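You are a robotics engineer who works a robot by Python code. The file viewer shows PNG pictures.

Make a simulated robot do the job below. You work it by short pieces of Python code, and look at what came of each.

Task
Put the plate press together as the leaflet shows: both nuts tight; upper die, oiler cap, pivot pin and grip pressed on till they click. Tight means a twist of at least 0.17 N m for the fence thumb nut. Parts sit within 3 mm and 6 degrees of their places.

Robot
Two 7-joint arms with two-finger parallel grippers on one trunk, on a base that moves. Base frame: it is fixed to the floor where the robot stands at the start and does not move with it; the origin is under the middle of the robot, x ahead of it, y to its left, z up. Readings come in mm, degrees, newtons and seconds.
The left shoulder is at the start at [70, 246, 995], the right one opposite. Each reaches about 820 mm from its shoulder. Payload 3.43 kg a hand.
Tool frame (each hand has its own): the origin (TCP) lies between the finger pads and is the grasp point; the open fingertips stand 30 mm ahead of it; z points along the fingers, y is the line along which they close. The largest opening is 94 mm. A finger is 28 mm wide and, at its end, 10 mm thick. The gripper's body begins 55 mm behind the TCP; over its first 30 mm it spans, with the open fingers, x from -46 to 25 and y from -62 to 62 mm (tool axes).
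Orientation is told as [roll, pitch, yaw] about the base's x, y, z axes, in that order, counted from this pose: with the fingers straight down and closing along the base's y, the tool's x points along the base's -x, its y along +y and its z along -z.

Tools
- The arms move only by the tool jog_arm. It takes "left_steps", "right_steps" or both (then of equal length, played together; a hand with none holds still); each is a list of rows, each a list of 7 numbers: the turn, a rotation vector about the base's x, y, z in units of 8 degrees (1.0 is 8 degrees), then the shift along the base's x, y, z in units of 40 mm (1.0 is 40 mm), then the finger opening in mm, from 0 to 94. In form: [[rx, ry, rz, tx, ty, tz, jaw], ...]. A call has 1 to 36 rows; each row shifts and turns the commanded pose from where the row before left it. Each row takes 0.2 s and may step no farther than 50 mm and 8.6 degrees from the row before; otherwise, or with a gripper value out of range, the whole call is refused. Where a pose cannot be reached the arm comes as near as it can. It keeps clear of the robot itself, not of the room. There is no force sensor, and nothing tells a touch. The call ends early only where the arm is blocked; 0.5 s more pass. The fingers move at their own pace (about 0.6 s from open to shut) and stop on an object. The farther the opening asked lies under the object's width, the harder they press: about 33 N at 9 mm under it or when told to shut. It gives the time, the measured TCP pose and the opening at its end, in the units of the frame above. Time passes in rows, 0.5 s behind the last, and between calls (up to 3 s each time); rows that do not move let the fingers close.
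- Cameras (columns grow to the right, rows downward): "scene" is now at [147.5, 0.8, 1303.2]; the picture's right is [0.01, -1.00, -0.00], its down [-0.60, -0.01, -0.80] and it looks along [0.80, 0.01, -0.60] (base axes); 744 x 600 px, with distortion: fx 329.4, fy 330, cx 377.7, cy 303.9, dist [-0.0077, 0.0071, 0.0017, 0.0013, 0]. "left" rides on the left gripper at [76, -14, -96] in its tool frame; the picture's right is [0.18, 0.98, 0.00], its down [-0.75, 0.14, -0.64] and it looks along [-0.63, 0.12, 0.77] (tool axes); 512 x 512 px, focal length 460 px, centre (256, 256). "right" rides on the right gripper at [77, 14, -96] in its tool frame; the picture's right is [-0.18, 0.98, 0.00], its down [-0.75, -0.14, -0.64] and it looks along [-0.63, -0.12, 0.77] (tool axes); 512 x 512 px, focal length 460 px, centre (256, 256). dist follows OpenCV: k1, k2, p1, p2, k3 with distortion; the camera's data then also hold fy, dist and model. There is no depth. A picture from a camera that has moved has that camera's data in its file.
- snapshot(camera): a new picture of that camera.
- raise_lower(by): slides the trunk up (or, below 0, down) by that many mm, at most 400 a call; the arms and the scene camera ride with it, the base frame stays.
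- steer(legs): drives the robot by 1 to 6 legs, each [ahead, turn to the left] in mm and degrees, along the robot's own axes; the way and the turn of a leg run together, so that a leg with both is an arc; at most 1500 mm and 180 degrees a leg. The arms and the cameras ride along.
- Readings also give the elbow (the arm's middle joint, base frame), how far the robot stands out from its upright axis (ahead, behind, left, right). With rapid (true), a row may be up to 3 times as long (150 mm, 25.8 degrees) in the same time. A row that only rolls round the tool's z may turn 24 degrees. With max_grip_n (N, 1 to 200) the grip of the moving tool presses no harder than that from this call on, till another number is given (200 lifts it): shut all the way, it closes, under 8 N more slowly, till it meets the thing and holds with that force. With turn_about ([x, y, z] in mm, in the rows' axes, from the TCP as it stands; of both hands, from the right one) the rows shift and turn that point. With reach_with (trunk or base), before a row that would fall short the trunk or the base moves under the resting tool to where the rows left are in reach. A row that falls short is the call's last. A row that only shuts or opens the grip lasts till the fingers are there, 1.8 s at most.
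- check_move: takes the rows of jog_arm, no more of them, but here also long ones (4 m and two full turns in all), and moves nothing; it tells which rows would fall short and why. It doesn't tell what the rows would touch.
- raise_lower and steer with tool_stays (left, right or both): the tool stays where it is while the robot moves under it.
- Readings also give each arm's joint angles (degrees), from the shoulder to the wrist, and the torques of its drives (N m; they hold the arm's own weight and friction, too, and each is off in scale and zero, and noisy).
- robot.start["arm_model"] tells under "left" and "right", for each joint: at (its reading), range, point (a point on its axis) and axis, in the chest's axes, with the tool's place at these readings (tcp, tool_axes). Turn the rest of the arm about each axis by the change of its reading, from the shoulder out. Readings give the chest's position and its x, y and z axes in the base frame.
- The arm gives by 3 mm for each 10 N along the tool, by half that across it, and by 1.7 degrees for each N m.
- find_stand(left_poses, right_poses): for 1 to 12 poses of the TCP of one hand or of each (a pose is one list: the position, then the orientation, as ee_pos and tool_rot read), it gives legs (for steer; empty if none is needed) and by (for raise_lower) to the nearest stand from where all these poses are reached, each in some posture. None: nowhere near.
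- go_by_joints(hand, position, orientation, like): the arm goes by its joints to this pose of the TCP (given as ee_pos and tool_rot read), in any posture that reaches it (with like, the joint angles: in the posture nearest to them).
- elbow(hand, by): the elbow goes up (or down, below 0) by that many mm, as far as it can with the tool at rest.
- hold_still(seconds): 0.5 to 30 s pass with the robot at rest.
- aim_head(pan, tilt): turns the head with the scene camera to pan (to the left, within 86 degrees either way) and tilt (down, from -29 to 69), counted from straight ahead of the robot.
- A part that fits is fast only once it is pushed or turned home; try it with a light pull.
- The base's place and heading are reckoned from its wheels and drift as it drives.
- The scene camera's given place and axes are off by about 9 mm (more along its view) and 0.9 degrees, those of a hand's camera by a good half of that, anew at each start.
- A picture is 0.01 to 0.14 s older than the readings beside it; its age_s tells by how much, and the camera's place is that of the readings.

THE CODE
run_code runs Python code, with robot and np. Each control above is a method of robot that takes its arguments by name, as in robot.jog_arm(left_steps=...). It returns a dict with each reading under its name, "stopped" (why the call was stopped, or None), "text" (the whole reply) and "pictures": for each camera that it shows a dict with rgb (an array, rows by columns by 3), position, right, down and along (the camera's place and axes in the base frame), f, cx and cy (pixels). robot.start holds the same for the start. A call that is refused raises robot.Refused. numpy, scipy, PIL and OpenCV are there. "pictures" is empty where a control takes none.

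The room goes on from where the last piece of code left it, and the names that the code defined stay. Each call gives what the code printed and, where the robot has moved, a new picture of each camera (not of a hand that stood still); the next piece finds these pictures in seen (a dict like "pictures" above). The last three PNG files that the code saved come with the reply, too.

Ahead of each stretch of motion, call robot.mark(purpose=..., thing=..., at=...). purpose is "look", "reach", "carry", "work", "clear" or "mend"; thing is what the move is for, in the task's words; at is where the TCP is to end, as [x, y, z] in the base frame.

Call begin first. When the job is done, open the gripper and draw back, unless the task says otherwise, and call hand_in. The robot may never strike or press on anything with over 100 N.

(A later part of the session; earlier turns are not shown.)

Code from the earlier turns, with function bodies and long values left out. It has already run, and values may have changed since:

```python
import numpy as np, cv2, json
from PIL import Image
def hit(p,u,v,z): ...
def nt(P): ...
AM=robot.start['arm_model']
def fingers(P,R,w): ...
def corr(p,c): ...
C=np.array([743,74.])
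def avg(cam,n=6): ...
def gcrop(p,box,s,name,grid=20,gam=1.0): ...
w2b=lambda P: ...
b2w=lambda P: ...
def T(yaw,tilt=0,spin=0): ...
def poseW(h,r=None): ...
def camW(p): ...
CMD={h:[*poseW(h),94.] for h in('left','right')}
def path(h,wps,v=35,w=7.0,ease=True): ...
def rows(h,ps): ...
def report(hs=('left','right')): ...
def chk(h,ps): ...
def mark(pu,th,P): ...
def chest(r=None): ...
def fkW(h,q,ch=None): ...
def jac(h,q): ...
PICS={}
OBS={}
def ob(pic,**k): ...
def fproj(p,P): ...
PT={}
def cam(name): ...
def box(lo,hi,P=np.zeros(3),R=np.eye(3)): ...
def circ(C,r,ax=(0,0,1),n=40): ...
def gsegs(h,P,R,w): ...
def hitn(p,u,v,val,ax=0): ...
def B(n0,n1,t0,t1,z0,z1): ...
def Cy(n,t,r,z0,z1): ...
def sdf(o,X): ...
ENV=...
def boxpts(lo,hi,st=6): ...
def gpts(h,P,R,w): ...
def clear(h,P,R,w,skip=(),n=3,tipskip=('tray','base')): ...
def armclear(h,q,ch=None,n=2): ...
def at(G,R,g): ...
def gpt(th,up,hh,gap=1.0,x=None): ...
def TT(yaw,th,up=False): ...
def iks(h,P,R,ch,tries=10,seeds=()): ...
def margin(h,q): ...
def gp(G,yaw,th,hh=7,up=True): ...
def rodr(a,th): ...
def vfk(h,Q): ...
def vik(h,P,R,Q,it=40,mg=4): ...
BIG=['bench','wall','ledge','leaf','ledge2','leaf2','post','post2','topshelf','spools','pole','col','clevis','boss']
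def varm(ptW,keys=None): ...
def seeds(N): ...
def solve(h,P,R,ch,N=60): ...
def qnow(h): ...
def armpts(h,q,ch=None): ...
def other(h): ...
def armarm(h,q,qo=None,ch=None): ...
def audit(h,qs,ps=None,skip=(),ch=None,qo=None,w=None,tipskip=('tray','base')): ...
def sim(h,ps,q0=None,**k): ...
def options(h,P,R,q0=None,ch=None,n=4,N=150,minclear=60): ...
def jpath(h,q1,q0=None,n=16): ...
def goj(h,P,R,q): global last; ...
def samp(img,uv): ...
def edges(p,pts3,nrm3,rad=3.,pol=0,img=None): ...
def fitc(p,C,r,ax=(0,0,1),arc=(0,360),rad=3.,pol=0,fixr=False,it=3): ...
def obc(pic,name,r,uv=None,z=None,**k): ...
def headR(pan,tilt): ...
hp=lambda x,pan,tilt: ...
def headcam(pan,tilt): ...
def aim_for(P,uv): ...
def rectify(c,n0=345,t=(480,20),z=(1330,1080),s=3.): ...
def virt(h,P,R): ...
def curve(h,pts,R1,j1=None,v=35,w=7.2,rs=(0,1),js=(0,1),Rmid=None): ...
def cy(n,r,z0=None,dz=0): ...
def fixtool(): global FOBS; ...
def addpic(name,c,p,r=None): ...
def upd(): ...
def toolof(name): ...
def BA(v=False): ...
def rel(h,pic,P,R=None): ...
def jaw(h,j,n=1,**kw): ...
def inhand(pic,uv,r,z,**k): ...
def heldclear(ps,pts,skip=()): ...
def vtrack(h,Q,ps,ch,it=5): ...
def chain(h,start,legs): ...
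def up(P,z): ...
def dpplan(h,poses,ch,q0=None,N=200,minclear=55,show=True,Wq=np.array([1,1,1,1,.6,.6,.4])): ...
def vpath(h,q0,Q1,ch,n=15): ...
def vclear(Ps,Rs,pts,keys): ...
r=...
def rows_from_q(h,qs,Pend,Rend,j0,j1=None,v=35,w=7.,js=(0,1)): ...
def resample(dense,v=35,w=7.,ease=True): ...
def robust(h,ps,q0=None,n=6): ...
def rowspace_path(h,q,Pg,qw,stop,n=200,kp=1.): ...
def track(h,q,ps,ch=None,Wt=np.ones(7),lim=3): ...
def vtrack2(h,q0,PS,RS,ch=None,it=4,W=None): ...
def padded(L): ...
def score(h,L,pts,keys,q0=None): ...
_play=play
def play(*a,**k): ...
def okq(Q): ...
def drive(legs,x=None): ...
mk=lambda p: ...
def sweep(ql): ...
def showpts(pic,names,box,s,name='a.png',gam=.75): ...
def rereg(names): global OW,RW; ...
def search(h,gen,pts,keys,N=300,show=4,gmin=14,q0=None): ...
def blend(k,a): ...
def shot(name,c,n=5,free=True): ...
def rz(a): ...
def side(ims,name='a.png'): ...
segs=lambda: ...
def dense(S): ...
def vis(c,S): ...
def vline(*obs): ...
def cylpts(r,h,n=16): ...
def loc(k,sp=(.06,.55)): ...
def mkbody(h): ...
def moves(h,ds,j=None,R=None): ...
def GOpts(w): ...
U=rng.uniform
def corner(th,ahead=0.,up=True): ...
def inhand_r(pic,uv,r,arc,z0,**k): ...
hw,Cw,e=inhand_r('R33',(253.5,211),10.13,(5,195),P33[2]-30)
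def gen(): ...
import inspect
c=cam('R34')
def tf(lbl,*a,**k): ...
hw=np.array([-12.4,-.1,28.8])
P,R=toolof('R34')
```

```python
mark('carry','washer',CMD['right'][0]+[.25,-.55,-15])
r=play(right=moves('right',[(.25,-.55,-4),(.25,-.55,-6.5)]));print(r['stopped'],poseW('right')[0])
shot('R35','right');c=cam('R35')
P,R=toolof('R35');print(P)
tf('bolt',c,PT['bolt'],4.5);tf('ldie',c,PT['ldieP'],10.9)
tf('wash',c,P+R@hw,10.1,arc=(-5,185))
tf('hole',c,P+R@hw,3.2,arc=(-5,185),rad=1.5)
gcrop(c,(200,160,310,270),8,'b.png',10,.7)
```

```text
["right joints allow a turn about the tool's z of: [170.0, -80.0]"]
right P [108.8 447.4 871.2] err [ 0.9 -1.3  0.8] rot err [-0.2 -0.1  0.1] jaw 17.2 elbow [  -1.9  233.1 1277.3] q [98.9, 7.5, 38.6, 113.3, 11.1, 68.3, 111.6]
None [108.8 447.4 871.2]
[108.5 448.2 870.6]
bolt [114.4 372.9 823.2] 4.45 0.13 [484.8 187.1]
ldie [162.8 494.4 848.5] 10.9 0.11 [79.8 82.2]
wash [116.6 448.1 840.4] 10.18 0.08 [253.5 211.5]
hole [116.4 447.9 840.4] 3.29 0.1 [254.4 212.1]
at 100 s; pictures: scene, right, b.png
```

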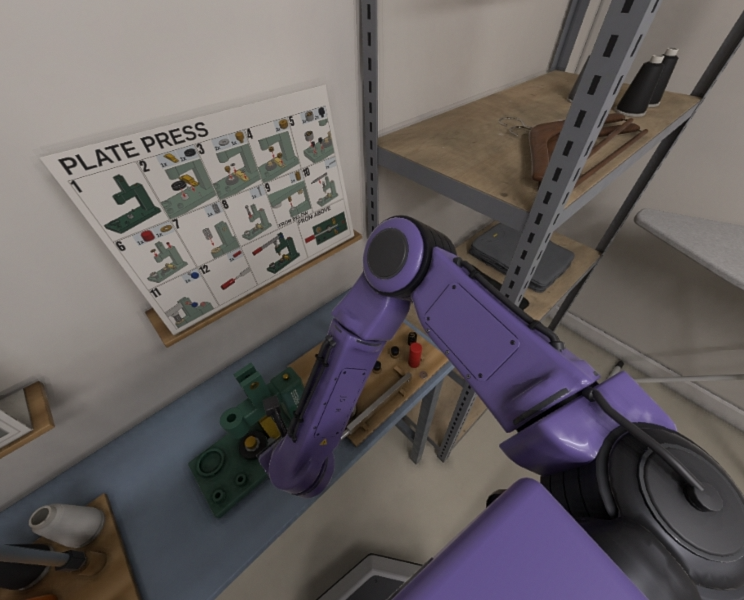

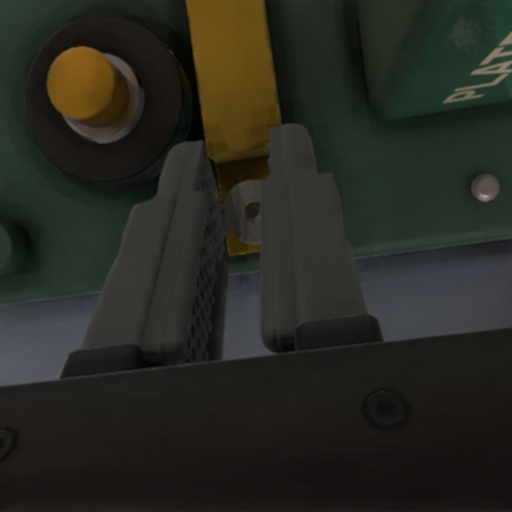

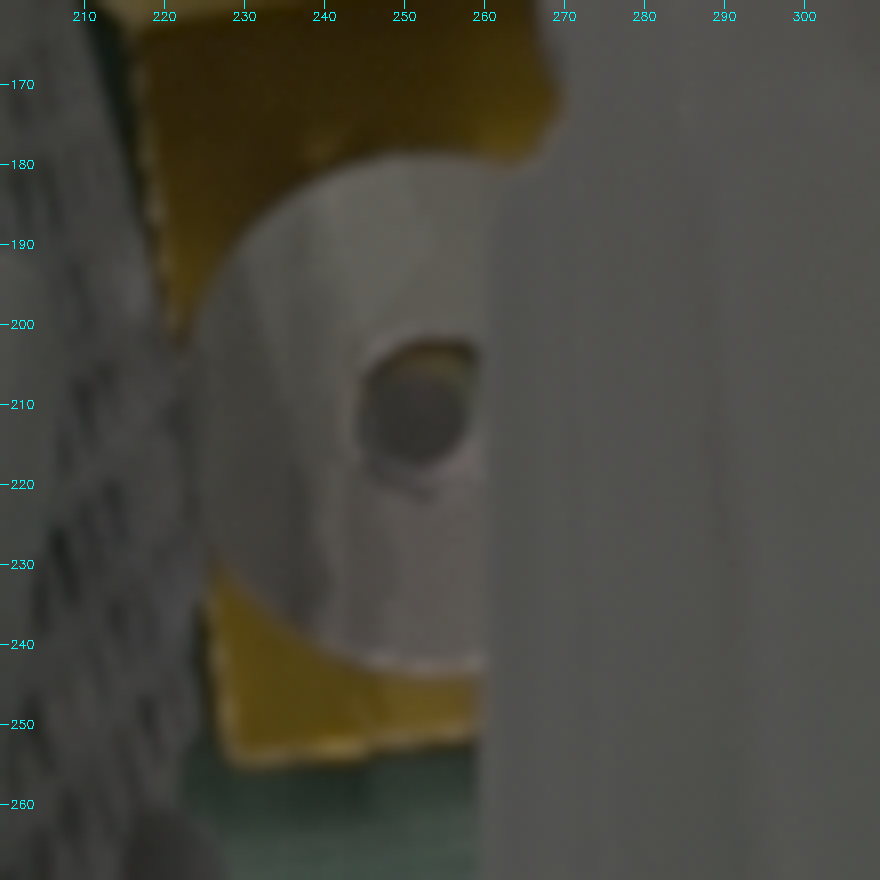

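```python
r=play(right=moves('right',[(.1,.6,-1),(.1,.6,-3),(.1,.6,-5.5)]));print(r['stopped'],poseW('right')[0])
shot('R36','right');c=cam('R36')
P,R=toolof('R36');print(P)
tf('bolt',c,PT['bolt'],4.5);tf('ldie',c,PT['ldieP'],10.9)
tf('wash',c,P+R@hw,10.1,arc=(-5,185))
gcrop(c,(200,160,310,270),8,'b.png',10,.7)
```

```text
["right joints allow a turn about the tool's z of: [170.0, -80.0]"]
right P [109.2 448.9 865.3] err [ 1.3 -0.3  0.4] rot err [-0.2 -0.1  0.1] jaw 17.2 elbow [   0.4  237.3 1270.8] q [98.0, 7.3, 38.4, 112.5, 10.6, 68.3, 111.9]
None [109.2 448.9 865.3]
[108.7 448.7 865. ]
bolt [114.4 373.4 823.2] 4.44 0.08 [491.8 185.3]
ldie [162.8 494.6 848.5] 10.85 0.12 [71.1 76.2]
wash [116.7 448.7 834.7] 10.16 0.06 [253.4 211.5]
at 101 s; pictures: scene, right, b.png
```

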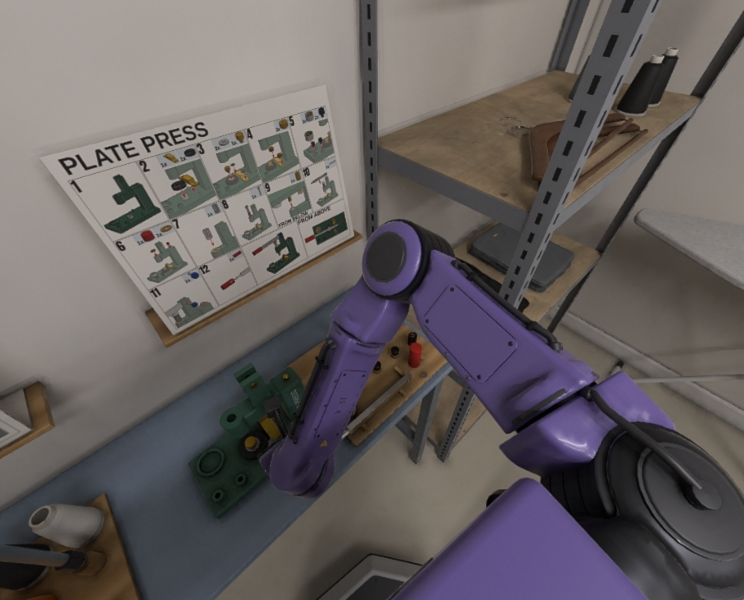

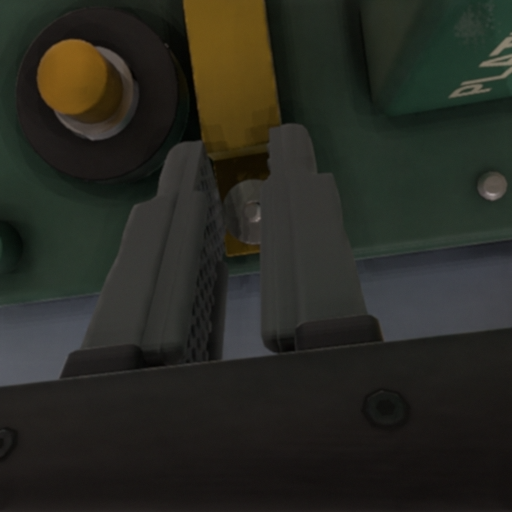

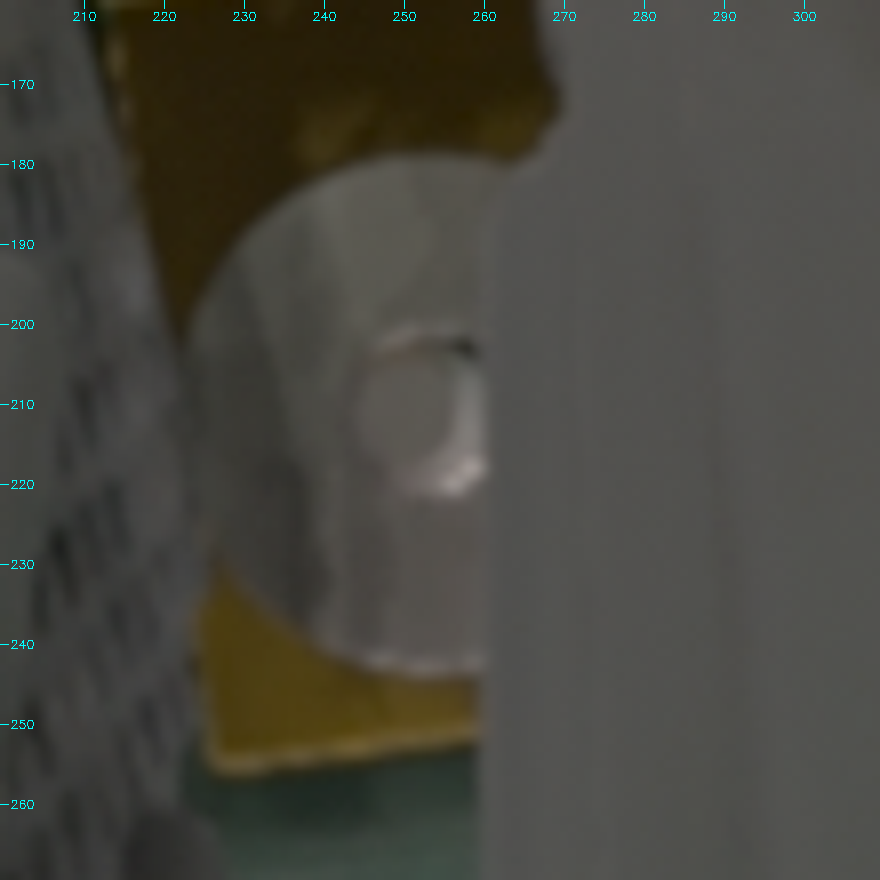

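```python
ps=moves('right',[(0,.2,-2.5),(0,.2,-4.8)]);ps.append((ps[-1][0],ps[-1][1],28))
r=play(right=ps);print(r['stopped'],poseW('right')[0])
shot('R37','right');c=cam('R37')
gcrop(c,(180,140,330,290),6,'b.png',10,.7)
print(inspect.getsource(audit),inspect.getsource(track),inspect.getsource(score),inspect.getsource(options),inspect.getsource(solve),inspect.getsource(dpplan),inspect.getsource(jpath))
```

```text
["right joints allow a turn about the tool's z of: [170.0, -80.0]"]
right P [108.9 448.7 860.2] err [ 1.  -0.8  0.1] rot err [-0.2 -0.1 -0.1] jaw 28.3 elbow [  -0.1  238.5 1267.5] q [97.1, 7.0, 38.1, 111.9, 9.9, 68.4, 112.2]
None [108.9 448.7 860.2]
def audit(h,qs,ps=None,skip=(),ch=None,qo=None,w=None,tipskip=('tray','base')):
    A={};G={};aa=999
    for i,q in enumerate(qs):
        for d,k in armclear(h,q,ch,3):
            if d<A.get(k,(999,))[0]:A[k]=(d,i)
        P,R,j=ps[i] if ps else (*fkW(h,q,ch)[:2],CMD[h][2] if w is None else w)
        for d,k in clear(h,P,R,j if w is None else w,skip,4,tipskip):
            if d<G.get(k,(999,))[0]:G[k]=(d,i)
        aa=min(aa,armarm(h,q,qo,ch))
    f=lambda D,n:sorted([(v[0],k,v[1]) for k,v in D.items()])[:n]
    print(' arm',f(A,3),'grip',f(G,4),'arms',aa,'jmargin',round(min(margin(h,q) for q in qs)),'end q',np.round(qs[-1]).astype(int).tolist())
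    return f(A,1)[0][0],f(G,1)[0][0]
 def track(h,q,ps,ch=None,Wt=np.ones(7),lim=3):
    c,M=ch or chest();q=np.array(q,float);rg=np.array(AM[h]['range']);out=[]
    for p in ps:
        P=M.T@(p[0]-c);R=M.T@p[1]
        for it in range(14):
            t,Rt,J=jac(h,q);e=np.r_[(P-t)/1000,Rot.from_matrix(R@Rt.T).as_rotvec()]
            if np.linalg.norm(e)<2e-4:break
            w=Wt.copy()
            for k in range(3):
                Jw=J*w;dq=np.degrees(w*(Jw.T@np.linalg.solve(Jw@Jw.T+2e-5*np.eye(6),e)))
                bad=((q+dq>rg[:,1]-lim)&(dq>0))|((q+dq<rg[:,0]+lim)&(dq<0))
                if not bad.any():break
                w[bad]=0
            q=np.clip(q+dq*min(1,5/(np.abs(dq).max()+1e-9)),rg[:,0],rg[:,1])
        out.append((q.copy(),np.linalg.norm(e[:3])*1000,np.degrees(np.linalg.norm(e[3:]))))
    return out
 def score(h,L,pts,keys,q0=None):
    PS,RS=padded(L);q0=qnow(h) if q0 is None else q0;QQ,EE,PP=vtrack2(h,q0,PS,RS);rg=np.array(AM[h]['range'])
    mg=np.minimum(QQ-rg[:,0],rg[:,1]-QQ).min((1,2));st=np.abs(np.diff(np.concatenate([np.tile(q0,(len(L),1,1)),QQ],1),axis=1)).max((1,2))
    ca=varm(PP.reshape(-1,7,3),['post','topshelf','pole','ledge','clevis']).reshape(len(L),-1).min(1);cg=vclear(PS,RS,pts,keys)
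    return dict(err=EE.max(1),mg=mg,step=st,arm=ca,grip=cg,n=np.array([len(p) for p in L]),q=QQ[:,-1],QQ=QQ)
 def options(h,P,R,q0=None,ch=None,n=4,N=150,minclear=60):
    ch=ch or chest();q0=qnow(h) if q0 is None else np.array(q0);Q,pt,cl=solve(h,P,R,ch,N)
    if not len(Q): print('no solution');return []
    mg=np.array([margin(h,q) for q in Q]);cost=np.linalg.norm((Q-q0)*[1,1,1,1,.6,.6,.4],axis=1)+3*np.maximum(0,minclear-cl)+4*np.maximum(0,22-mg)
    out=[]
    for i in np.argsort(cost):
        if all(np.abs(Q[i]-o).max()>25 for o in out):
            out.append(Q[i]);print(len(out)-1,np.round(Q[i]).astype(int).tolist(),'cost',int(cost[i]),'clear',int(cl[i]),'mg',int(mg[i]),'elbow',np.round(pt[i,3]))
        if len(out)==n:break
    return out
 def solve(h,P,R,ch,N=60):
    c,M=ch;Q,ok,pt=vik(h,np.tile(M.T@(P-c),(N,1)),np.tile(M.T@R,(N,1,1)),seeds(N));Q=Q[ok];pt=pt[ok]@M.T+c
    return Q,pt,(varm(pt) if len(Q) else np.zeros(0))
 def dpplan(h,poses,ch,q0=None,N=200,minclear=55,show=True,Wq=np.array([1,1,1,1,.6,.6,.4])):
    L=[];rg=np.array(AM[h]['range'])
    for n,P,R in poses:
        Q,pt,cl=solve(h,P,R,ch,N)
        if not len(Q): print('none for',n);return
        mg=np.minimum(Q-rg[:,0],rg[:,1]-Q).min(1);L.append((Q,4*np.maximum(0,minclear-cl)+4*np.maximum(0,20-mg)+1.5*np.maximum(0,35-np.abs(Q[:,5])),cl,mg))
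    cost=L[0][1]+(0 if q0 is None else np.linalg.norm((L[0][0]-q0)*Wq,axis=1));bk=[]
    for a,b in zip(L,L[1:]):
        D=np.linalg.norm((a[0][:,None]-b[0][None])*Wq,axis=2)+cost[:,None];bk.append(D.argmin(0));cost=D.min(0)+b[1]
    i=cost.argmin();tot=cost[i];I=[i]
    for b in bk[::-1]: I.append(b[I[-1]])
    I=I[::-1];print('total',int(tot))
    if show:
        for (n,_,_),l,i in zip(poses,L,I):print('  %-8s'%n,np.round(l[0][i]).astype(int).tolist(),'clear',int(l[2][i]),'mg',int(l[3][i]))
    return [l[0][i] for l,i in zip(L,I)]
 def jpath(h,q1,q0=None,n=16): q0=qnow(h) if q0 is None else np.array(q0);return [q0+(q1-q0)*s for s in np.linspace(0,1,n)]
at 102 s; pictures: scene, right, b.png
```

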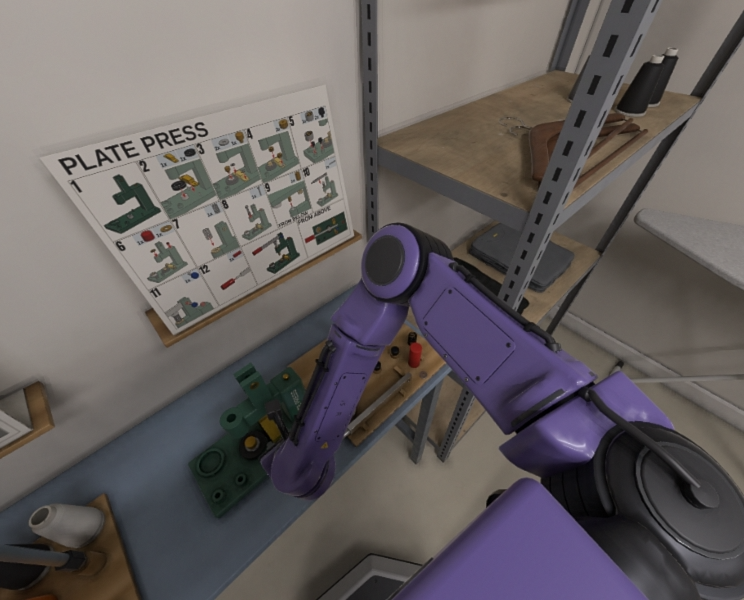

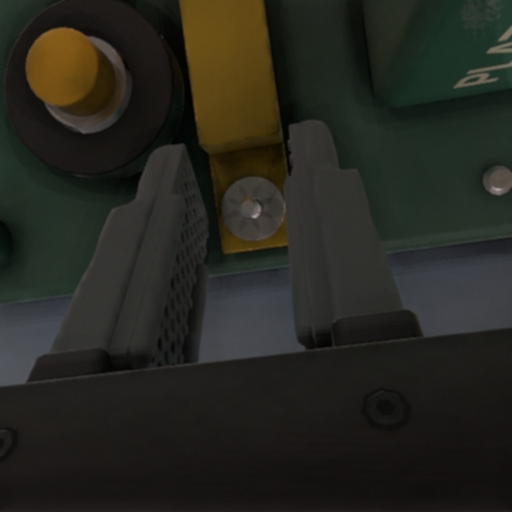

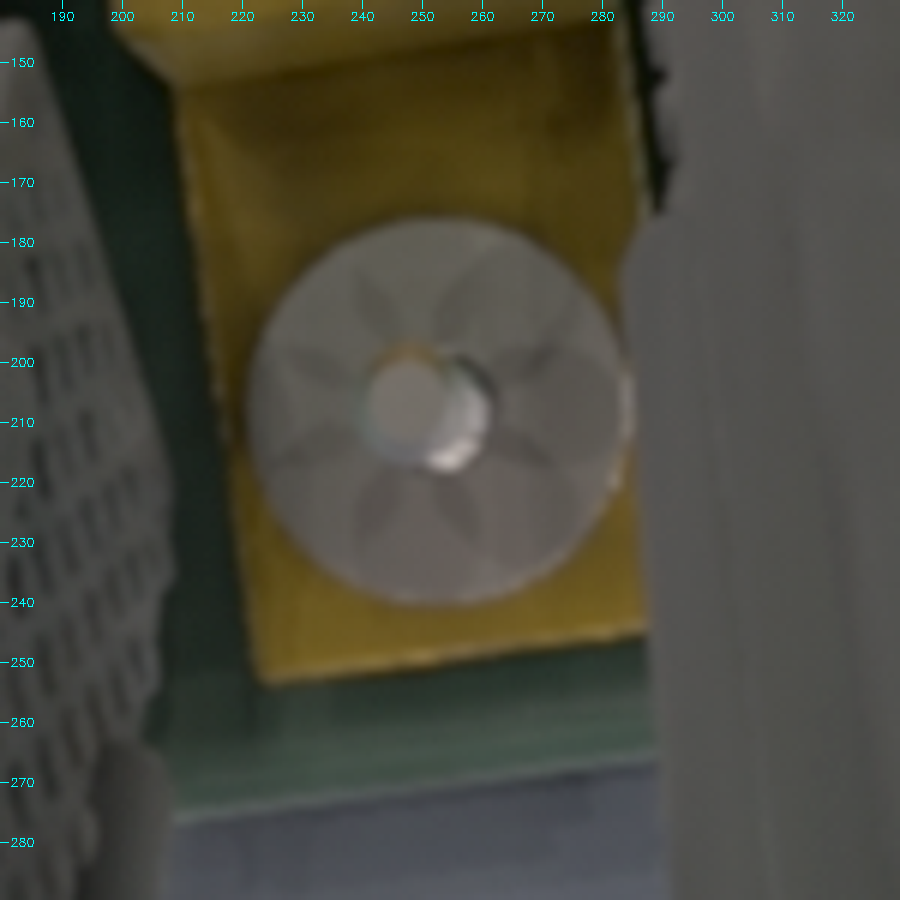

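```python
print({k:(np.round(v,0).tolist() if k!='tool_axes' else 0) for k,v in AM['right'].items() if k in('range','point','tcp')})
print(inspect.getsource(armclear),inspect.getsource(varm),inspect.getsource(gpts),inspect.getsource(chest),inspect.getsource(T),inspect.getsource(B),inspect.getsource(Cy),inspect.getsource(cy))
for k in ['ledge','leaf','ledge2','leaf2','ttray','spools','pole','polef','tpins','ringP','fenceP','fenceB','col','lsup1','lsup2']: print(k,ENV[k])
print(chest())
print(list(PICS.keys()))
```

```text
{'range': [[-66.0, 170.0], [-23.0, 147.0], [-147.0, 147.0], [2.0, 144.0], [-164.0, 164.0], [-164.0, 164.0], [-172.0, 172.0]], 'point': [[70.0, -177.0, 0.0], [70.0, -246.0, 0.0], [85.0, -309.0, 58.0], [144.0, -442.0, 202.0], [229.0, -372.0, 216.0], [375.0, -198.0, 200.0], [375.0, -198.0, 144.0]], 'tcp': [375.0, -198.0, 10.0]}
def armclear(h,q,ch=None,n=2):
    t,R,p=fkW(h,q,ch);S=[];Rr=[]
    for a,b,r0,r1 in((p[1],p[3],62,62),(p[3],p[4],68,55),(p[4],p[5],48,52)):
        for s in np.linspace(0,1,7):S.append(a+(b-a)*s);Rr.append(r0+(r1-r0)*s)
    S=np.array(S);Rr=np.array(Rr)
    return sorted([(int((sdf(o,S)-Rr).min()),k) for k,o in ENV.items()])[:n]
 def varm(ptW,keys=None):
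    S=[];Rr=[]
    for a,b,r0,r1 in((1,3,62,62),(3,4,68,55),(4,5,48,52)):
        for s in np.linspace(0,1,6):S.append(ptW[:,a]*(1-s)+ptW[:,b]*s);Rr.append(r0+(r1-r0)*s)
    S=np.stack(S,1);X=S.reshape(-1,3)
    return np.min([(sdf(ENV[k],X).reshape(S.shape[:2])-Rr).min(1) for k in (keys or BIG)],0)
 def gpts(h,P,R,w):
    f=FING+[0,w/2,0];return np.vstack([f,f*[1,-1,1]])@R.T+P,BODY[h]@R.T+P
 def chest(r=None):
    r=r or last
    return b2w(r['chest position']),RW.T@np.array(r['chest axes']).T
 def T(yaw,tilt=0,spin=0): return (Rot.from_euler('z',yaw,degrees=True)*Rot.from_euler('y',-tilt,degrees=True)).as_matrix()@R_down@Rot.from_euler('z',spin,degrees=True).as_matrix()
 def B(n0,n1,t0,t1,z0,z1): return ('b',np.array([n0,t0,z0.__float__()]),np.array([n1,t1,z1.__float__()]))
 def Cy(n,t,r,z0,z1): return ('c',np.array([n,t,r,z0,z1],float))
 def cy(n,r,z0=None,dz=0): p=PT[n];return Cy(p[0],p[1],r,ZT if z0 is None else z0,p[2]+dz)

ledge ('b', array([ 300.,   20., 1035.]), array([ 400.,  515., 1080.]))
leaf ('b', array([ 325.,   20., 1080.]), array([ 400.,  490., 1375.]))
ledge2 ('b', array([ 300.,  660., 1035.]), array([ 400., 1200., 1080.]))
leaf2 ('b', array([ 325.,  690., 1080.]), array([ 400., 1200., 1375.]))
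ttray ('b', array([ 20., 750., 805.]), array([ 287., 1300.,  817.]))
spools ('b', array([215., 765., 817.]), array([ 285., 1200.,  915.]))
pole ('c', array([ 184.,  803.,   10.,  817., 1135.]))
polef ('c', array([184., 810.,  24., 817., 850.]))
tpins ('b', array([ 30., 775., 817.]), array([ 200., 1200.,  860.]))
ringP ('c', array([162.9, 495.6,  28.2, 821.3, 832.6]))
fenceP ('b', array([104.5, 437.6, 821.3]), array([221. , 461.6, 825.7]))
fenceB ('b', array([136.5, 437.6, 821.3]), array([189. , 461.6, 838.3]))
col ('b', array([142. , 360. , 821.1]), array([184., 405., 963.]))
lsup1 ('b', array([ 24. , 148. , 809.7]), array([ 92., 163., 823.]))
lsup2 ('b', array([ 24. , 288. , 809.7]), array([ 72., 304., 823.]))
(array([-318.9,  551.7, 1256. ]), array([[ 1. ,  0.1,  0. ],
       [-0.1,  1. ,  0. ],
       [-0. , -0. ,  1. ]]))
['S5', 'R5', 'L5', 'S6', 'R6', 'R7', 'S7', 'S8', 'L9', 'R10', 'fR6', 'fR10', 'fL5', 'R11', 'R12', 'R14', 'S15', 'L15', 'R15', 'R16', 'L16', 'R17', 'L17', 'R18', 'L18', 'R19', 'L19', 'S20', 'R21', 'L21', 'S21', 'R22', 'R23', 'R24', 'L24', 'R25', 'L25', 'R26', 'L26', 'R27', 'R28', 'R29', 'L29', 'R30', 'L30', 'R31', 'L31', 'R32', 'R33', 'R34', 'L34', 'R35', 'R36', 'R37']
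at 102 s; pictures: none, as the robot has not moved
```

```python
ENV['washF']=Cy(116.7,449.6,10.2,825.7,827.4)
c0,M0=chest()
SR=np.array([208.7,449.4,0.])
def bestarm(h,P,R,ch,N=60):
    Q,pt,cl=solve(h,P,R,ch,N)
    if not len(Q): return None
    rg=np.array(AM[h]['range']);mg=np.minimum(Q-rg[:,0],rg[:,1]-Q).min(1);sc=np.minimum(cl,40)+np.minimum(mg,15)-20*((Q[:,1]<-10)&(Q[:,0]<125))
    i=sc.argmax();return int(cl[i]),int(mg[i]),Q[i]
for h,yaws in(('right',(100,110,120,130,140)),('left',(-100,-110,-120,-130,-140))):
  for th in (40,50,60):
    for yaw in yaws:
        R=TT(yaw,th,True);P=at(SR+[0,0,830],R,corner(th,.3))
        s=''
        for dz in(0,-100,-200):
            b=bestarm(h,P,R,(c0+[0,0,dz],M0));s+=' | '+(str(b[:2]) if b else '--')
        print(h,th,yaw,clear(h,P,R,25,('studR',),2),s)
```

```text
right 40 100 [(-14.6, 'col'), (-6.2, 'arm')]  | (22, 43) | (22, 48) | (22, 40)
right 40 110 [(-8.0, 'col'), (-4.4, 'fenceB*')]  | (2, 37) | (2, 46) | (2, 49)
right 40 120 [(-3.8, 'fenceB*'), (-3.7, 'col')]  | (-13, 29) | (-13, 40) | (-13, 44)
right 40 130 [(-1.2, 'fenceB*'), (2.9, 'col')]  | -- | (-22, 28) | (-22, 34)
right 40 140 [(-0.7, 'fenceB*'), (3.7, 'fenceP*')]  | -- | (-23, 15) | (-23, 15)
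right 50 100 [(-14.6, 'col'), (-4.9, 'fenceB*')]  | (31, 41) | (31, 37) | (31, 41)
right 50 110 [(-7.8, 'col'), (-4.3, 'fenceB*')]  | (12, 31) | (12, 44) | (12, 34)
right 50 120 [(-2.7, 'fenceB*'), (2.1, 'col')]  | -- | (2, 33) | (2, 42)
right 50 130 [(-0.2, 'fenceB*'), (3.8, 'fenceP*')]  | -- | (1, 20) | (1, 33)
right 50 140 [(0.5, 'fenceB*'), (3.8, 'fenceP*')]  | -- | -- | (-2, 20)
right 60 100 [(-14.2, 'col'), (-4.8, 'fenceB*')]  | (50, 36) | (46, 20) | (50, 48)
right 60 110 [(-4.1, 'fenceB*'), (-3.0, 'col')]  | -- | (36, 38) | (36, 29)
right 60 120 [(-1.8, 'fenceB*'), (3.9, 'fenceP*')]  | -- | (31, 17) | (31, 33)
right 60 130 [(0.6, 'fenceB*'), (3.9, 'fenceP*')]  | -- | -- | (21, 23)
right 60 140 [(2.3, 'fenceB*'), (3.9, 'fenceP*')]  | -- | -- | --
left 40 -100 [(-13.2, 'boss'), (-6.2, 'arm')]  | (45, 16) | (45, 24) | (45, 27)
left 40 -110 [(-7.9, 'boss'), (-4.4, 'fenceB*')]  | (26, 19) | (26, 15) | (26, 17)
left 40 -120 [(-3.8, 'fenceB*'), (-2.0, 'boss')]  | (8, 18) | (8, 16) | (8, 15)
left 40 -130 [(-1.3, 'fenceB*'), (3.7, 'fenceP*')]  | (-7, 16) | (-7, 15) | (-7, 16)
left 40 -140 [(-0.7, 'fenceB*'), (3.7, 'fenceP*')]  | -- | (-18, 16) | (-18, 16)
left 50 -100 [(-5.2, 'boss'), (-4.9, 'fenceB*')]  | (40, 22) | (45, 15) | (45, 25)
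left 50 -110 [(-4.3, 'fenceB*'), (1.5, 'boss')]  | (37, 22) | (27, 17) | (33, 14)
left 50 -120 [(-2.7, 'fenceB*'), (3.8, 'fenceP*')]  | (30, 11) | (19, 19) | (25, 14)
left 50 -130 [(-0.6, 'fenceB*'), (3.8, 'fenceP*')]  | -- | (25, 22) | (25, 13)
left 50 -140 [(0.5, 'fenceB*'), (3.8, 'fenceP*')]  | -- | (12, 15) | (12, 16)
left 60 -100 [(-4.8, 'fenceB*'), (3.9, 'fenceP*')]  | (38, 15) | (41, 24) | (42, 26)
left 60 -110 [(-4.1, 'fenceB*'), (3.9, 'fenceP*')]  | (38, 19) | (25, 15) | (29, 17)
left 60 -120 [(-2.0, 'fenceB*'), (3.9, 'fenceP*')]  | (31, 20) | (33, 7) | (22, 12)
left 60 -130 [(0.2, 'fenceB*'), (3.9, 'fenceP*')]  | -- | (21, 31) | (14, 16)
left 60 -140 [(2.3, 'fenceB*'), (3.9, 'fenceP*')]  | -- | -- | (0, 29)
at 102 s; pictures: none, as the robot has not moved
```

```python
WB=np.array([33,101,813.5])
ims=[]
for k in PICS:
    if k[0]=='f':continue
    c=cam(k);uv=fproj(c,WB)[0];d=(WB-c['position'])@c['along'];H,Wd=c['rgb'].shape[:2]
    if d>0 and 5<uv[0]<Wd-5 and 5<uv[1]<H-5:
        print(k,uv.round(),round(d),round(c['f']/d,2))
        s=max(int(70*c['f']/d),20);u,v=int(uv[0]),int(uv[1])
        im=gcrop(c,(u-s,v-s,u+s,v+s),300/(2*s),None,20,.7);cv2.putText(im,k,(130,290),0,.6,(255,255,0),1);ims.append(cv2.resize(im,(300,300)))
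while len(ims)%4:ims.append(np.zeros((300,300,3),np.uint8))
Image.fromarray(np.vstack([np.hstack(ims[i:i+4]) for i in range(0,len(ims),4)])).save('a.png')
```

```text
S5 [563. 529.] 517 0.64
S6 [563. 529.] 518 0.64
R7 [ 72. 376.] 256 1.8
S7 [563. 529.] 518 0.64
S8 [415. 390.] 637 0.52
R12 [106. 386.] 295 1.56
S15 [423. 373.] 821 0.4
S20 [423. 373.] 818 0.4
L21 [411.  59.] 754 0.61
S21 [423. 373.] 820 0.4
L24 [411.  58.] 754 0.61
L25 [409.  58.] 754 0.61
L26 [410.  58.] 755 0.61
L29 [410.  58.] 755 0.61
L30 [411.  59.] 755 0.61
L31 [410.  59.] 755 0.61
L34 [410.  58.] 754 0.61
at 102 s; pictures: a.png
```

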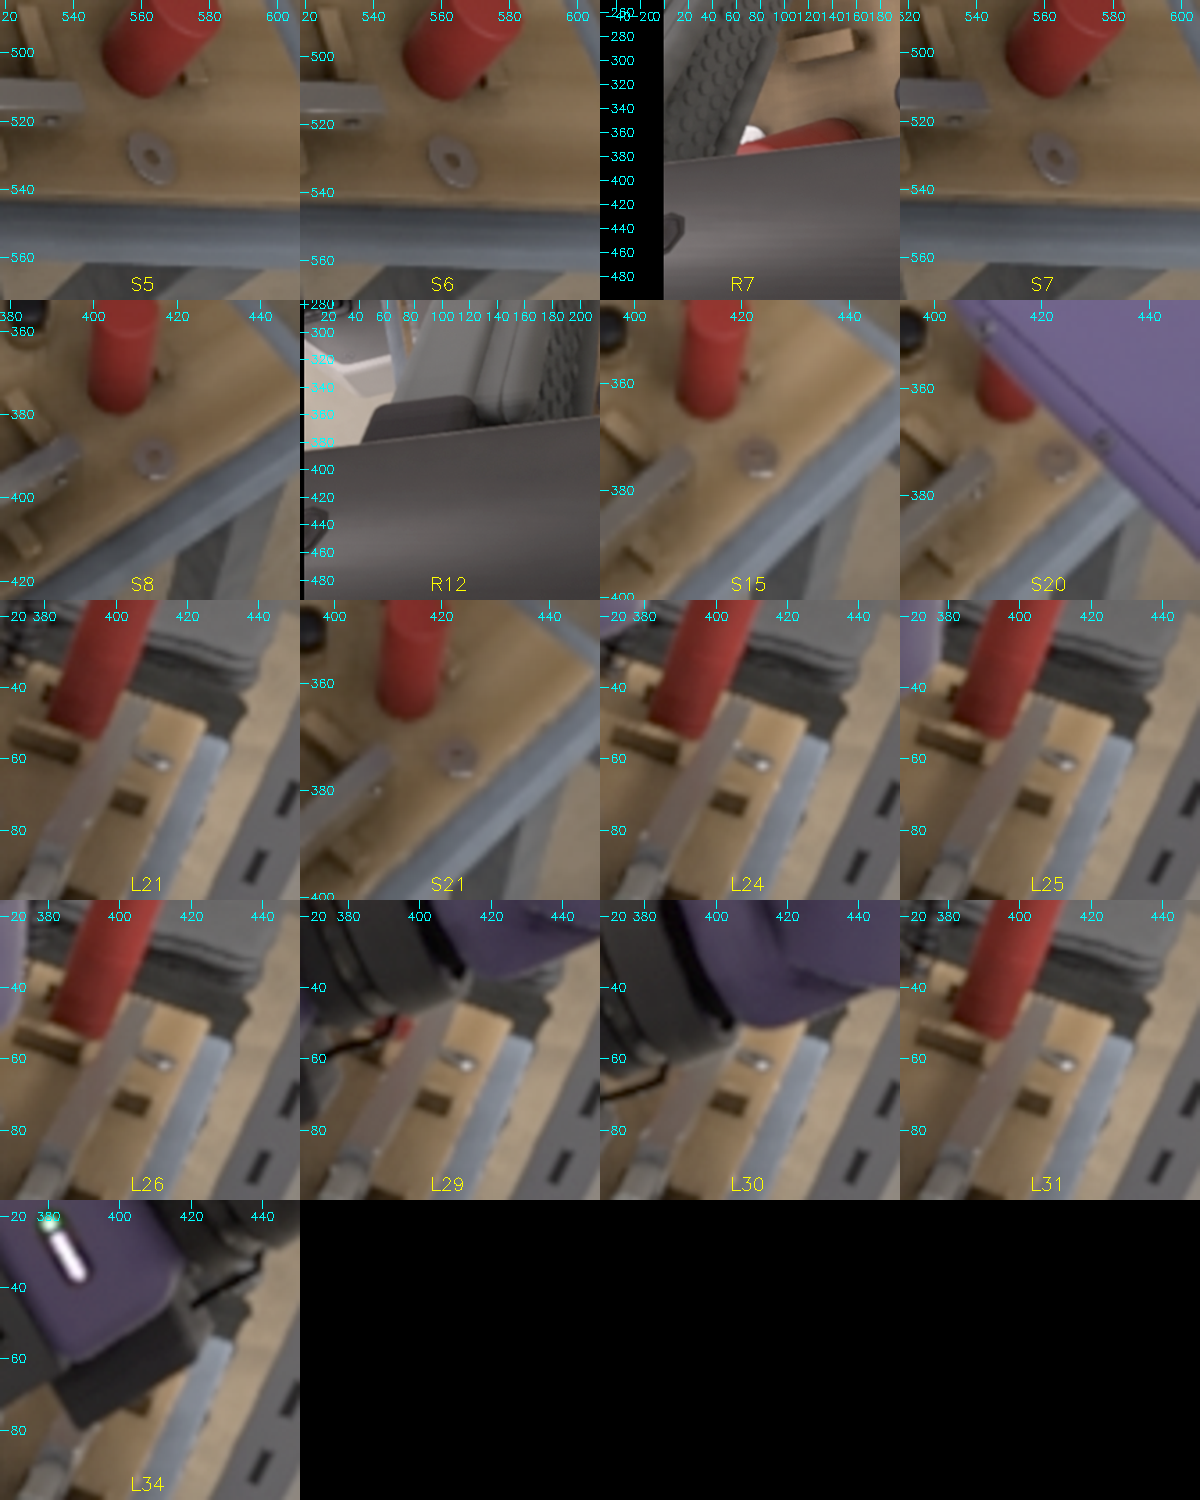

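```python
PT['washerB']=np.array([32.5,101,813.5])
TH=60
def wp(G,yaw,th=TH,ah=.3): R=TT(yaw,th,True);return at(G,R,corner(th,ah)),R
for yaw in(-30,-15,0,15,30,45,60):
    P,R=wp([32.5,101,811],yaw);print(yaw,clear('right',P,R,32,(),3,('tray','bench')))
for dz in(-100,-150,-200):
  for y0 in (0,30,50):
    print('dz',dz,'yaw',y0)
    poses=[('now',*CMD['right'][:2]),('wB',*wp([32.5,101,811],y0)),('mid',*wp([130,240,920],70)),('mid2',*wp([230,380,880],115)),('sR',*wp([208.7,449.4,832],126))]
    dpplan('right',poses,(c0+[0,0,dz],M0),qnow('right'),N=150,minclear=30)
```

```text
-30 [(-0.9, 'lever*'), (6.0, 'lsup1*'), (7.0, 'grip*')]
-15 [(0.4, 'lever*'), (10.3, 'lsup1*'), (12.1, 'grip*')]
0 [(4.0, 'lever*'), (10.1, 'grip*'), (14.4, 'lsup1*')]
15 [(1.2, 'lever*'), (5.4, 'grip*'), (17.8, 'lsup1*')]
30 [(-0.2, 'grip*'), (7.3, 'lever*'), (18.2, 'lsup1*')]
45 [(-6.7, 'grip*'), (2.3, 'post'), (13.0, 'lever*')]
60 [(-20.1, 'post'), (-6.7, 'grip*'), (17.5, 'lever*')]
dz -100 yaw 0
none for sR
dz -100 yaw 30
none for sR
dz -100 yaw 50
none for sR
dz -150 yaw 0
total 626
  now      [104, 27, 60, 128, 21, 83, 83] clear 101 mg 16
  wB       [69, 114, 69, 135, -37, 19, 103] clear 125 mg 8
  mid      [78, 82, 93, 105, -17, -65, 119] clear 32 mg 38
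  mid2     [73, 19, 111, 38, -8, -128, 124] clear -18 mg 35
  sR       [69, 3, 119, 25, -17, -138, 122] clear 28 mg 23
dz -150 yaw 30
total 545
  now      [107, 26, 58, 128, 23, 80, 86] clear 101 mg 16
  wB       [80, 112, 66, 118, -12, -29, 89] clear 38 mg 25
  mid      [84, 82, 86, 105, -16, -64, 118] clear 32 mg 38
  mid2     [70, 18, 119, 38, -13, -131, 128] clear -18 mg 28
  sR       [68, 3, 123, 25, -19, -139, 123] clear 29 mg 23
dz -150 yaw 50
total 738
  now      [108, 25, 57, 128, 24, 79, 87] clear 101 mg 16
  wB       [76, 103, 72, 105, -5, -55, 89] clear -22 mg 39
  mid      [81, 82, 90, 105, -17, -65, 118] clear 32 mg 38
  mid2     [70, 18, 119, 38, -13, -132, 128] clear -18 mg 27
  sR       [68, 3, 122, 25, -18, -139, 123] clear 29 mg 23
dz -200 yaw 0
none for wB
dz -200 yaw 30
total 548
  now      [113, 28, 62, 130, 31, 81, 81] clear 101 mg 13
  wB       [83, 117, 72, 123, -25, -34, 108] clear 38 mg 21
  mid      [91, 82, 86, 107, -16, -69, 126] clear 32 mg 37
  mid2     [83, 22, 96, 43, 5, -124, 124] clear -18 mg 39
  sR       [78, 10, 96, 36, 3, -129, 120] clear 29 mg 33
dz -200 yaw 50
total 748
  now      [115, 28, 61, 130, 32, 80, 82] clear 101 mg 13
  wB       [82, 108, 76, 109, -11, -60, 101] clear -22 mg 34
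  mid      [89, 82, 89, 107, -16, -69, 127] clear 32 mg 37
  mid2     [83, 22, 94, 43, 6, -124, 123] clear -18 mg 40
  sR       [76, 10, 101, 36, -1, -130, 122] clear 29 mg 33
at 102 s; pictures: none, as the robot has not moved
```

```python
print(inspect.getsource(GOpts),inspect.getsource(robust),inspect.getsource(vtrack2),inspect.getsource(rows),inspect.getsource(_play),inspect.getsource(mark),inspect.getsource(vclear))
print(U, BIG, AM['right']['at'])
Pw,Rw=wp([32.5,101,811],8)
hov=Pw+[-12,-2,28]
P0=CMD['right'][0]
ps=curve('right',[P0+[-14,0,22],[30,400,930],[-15,220,915],hov],Rw,30,v=42,rs=(.1,.9))
print(len(ps));sim('right',ps,skip=('studF','washF','fenceP'))
o=track('right',qnow('right'),ps);print(np.array([a[0] for a in o]).round())
chk('right',ps)
```

```text
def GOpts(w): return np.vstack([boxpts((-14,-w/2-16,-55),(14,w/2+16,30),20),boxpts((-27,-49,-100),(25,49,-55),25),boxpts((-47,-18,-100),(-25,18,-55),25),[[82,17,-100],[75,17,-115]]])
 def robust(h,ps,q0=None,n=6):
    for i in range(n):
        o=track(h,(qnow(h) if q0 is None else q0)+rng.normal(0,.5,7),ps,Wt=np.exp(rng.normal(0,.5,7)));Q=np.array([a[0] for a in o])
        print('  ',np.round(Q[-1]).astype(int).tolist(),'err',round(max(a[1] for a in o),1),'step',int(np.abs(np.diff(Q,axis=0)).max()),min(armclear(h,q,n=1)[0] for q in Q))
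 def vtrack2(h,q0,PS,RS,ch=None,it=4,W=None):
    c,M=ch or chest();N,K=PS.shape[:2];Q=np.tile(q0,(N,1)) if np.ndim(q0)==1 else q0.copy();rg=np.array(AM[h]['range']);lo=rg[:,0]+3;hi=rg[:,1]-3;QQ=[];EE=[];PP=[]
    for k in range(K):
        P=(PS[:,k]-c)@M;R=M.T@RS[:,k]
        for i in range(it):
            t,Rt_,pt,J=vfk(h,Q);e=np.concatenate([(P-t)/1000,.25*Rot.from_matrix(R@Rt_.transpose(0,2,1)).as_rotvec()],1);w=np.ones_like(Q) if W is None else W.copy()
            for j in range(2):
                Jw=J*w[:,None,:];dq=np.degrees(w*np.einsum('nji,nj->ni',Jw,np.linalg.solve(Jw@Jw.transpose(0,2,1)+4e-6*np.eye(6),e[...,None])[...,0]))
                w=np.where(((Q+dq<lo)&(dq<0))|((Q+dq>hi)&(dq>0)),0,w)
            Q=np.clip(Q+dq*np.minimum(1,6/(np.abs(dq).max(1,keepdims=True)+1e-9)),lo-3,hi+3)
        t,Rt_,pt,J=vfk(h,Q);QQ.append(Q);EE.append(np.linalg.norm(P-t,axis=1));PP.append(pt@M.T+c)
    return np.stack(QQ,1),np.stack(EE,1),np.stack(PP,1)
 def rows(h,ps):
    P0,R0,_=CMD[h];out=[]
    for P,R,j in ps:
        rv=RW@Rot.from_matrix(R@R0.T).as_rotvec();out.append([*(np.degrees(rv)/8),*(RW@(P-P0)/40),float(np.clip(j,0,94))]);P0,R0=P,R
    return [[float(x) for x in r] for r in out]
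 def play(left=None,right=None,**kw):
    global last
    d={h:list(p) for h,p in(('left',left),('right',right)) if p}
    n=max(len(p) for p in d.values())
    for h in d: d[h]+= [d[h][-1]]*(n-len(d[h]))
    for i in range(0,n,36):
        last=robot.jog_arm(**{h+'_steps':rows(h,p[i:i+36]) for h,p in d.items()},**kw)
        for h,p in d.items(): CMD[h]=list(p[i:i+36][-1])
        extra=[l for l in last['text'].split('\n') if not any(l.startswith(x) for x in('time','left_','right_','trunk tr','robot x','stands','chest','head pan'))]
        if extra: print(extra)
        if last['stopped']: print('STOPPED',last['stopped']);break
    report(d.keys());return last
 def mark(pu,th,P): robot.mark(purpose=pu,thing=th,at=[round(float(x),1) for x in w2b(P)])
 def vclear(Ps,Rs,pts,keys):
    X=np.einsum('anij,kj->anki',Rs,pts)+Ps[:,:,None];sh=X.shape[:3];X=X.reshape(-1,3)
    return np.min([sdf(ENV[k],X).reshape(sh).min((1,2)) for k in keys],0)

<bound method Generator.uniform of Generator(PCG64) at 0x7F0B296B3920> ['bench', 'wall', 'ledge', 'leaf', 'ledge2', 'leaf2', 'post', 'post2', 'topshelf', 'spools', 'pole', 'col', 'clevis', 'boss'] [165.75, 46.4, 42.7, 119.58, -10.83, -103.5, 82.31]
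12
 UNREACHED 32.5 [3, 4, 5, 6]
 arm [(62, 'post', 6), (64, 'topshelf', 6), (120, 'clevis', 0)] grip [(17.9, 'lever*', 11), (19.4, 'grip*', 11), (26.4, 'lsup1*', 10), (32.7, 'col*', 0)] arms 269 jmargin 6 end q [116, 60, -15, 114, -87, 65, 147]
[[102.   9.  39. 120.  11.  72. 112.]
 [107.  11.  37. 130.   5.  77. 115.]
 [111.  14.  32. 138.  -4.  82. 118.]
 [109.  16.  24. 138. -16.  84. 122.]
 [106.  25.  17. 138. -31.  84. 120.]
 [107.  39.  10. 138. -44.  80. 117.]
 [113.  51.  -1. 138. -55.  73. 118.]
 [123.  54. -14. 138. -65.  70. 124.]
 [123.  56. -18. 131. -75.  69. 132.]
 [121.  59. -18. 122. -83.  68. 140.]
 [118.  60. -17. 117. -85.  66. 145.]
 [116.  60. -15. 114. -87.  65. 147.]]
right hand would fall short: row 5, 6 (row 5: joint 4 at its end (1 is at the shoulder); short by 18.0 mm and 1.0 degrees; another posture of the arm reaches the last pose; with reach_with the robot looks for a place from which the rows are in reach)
at 102 s; pictures: scene
```

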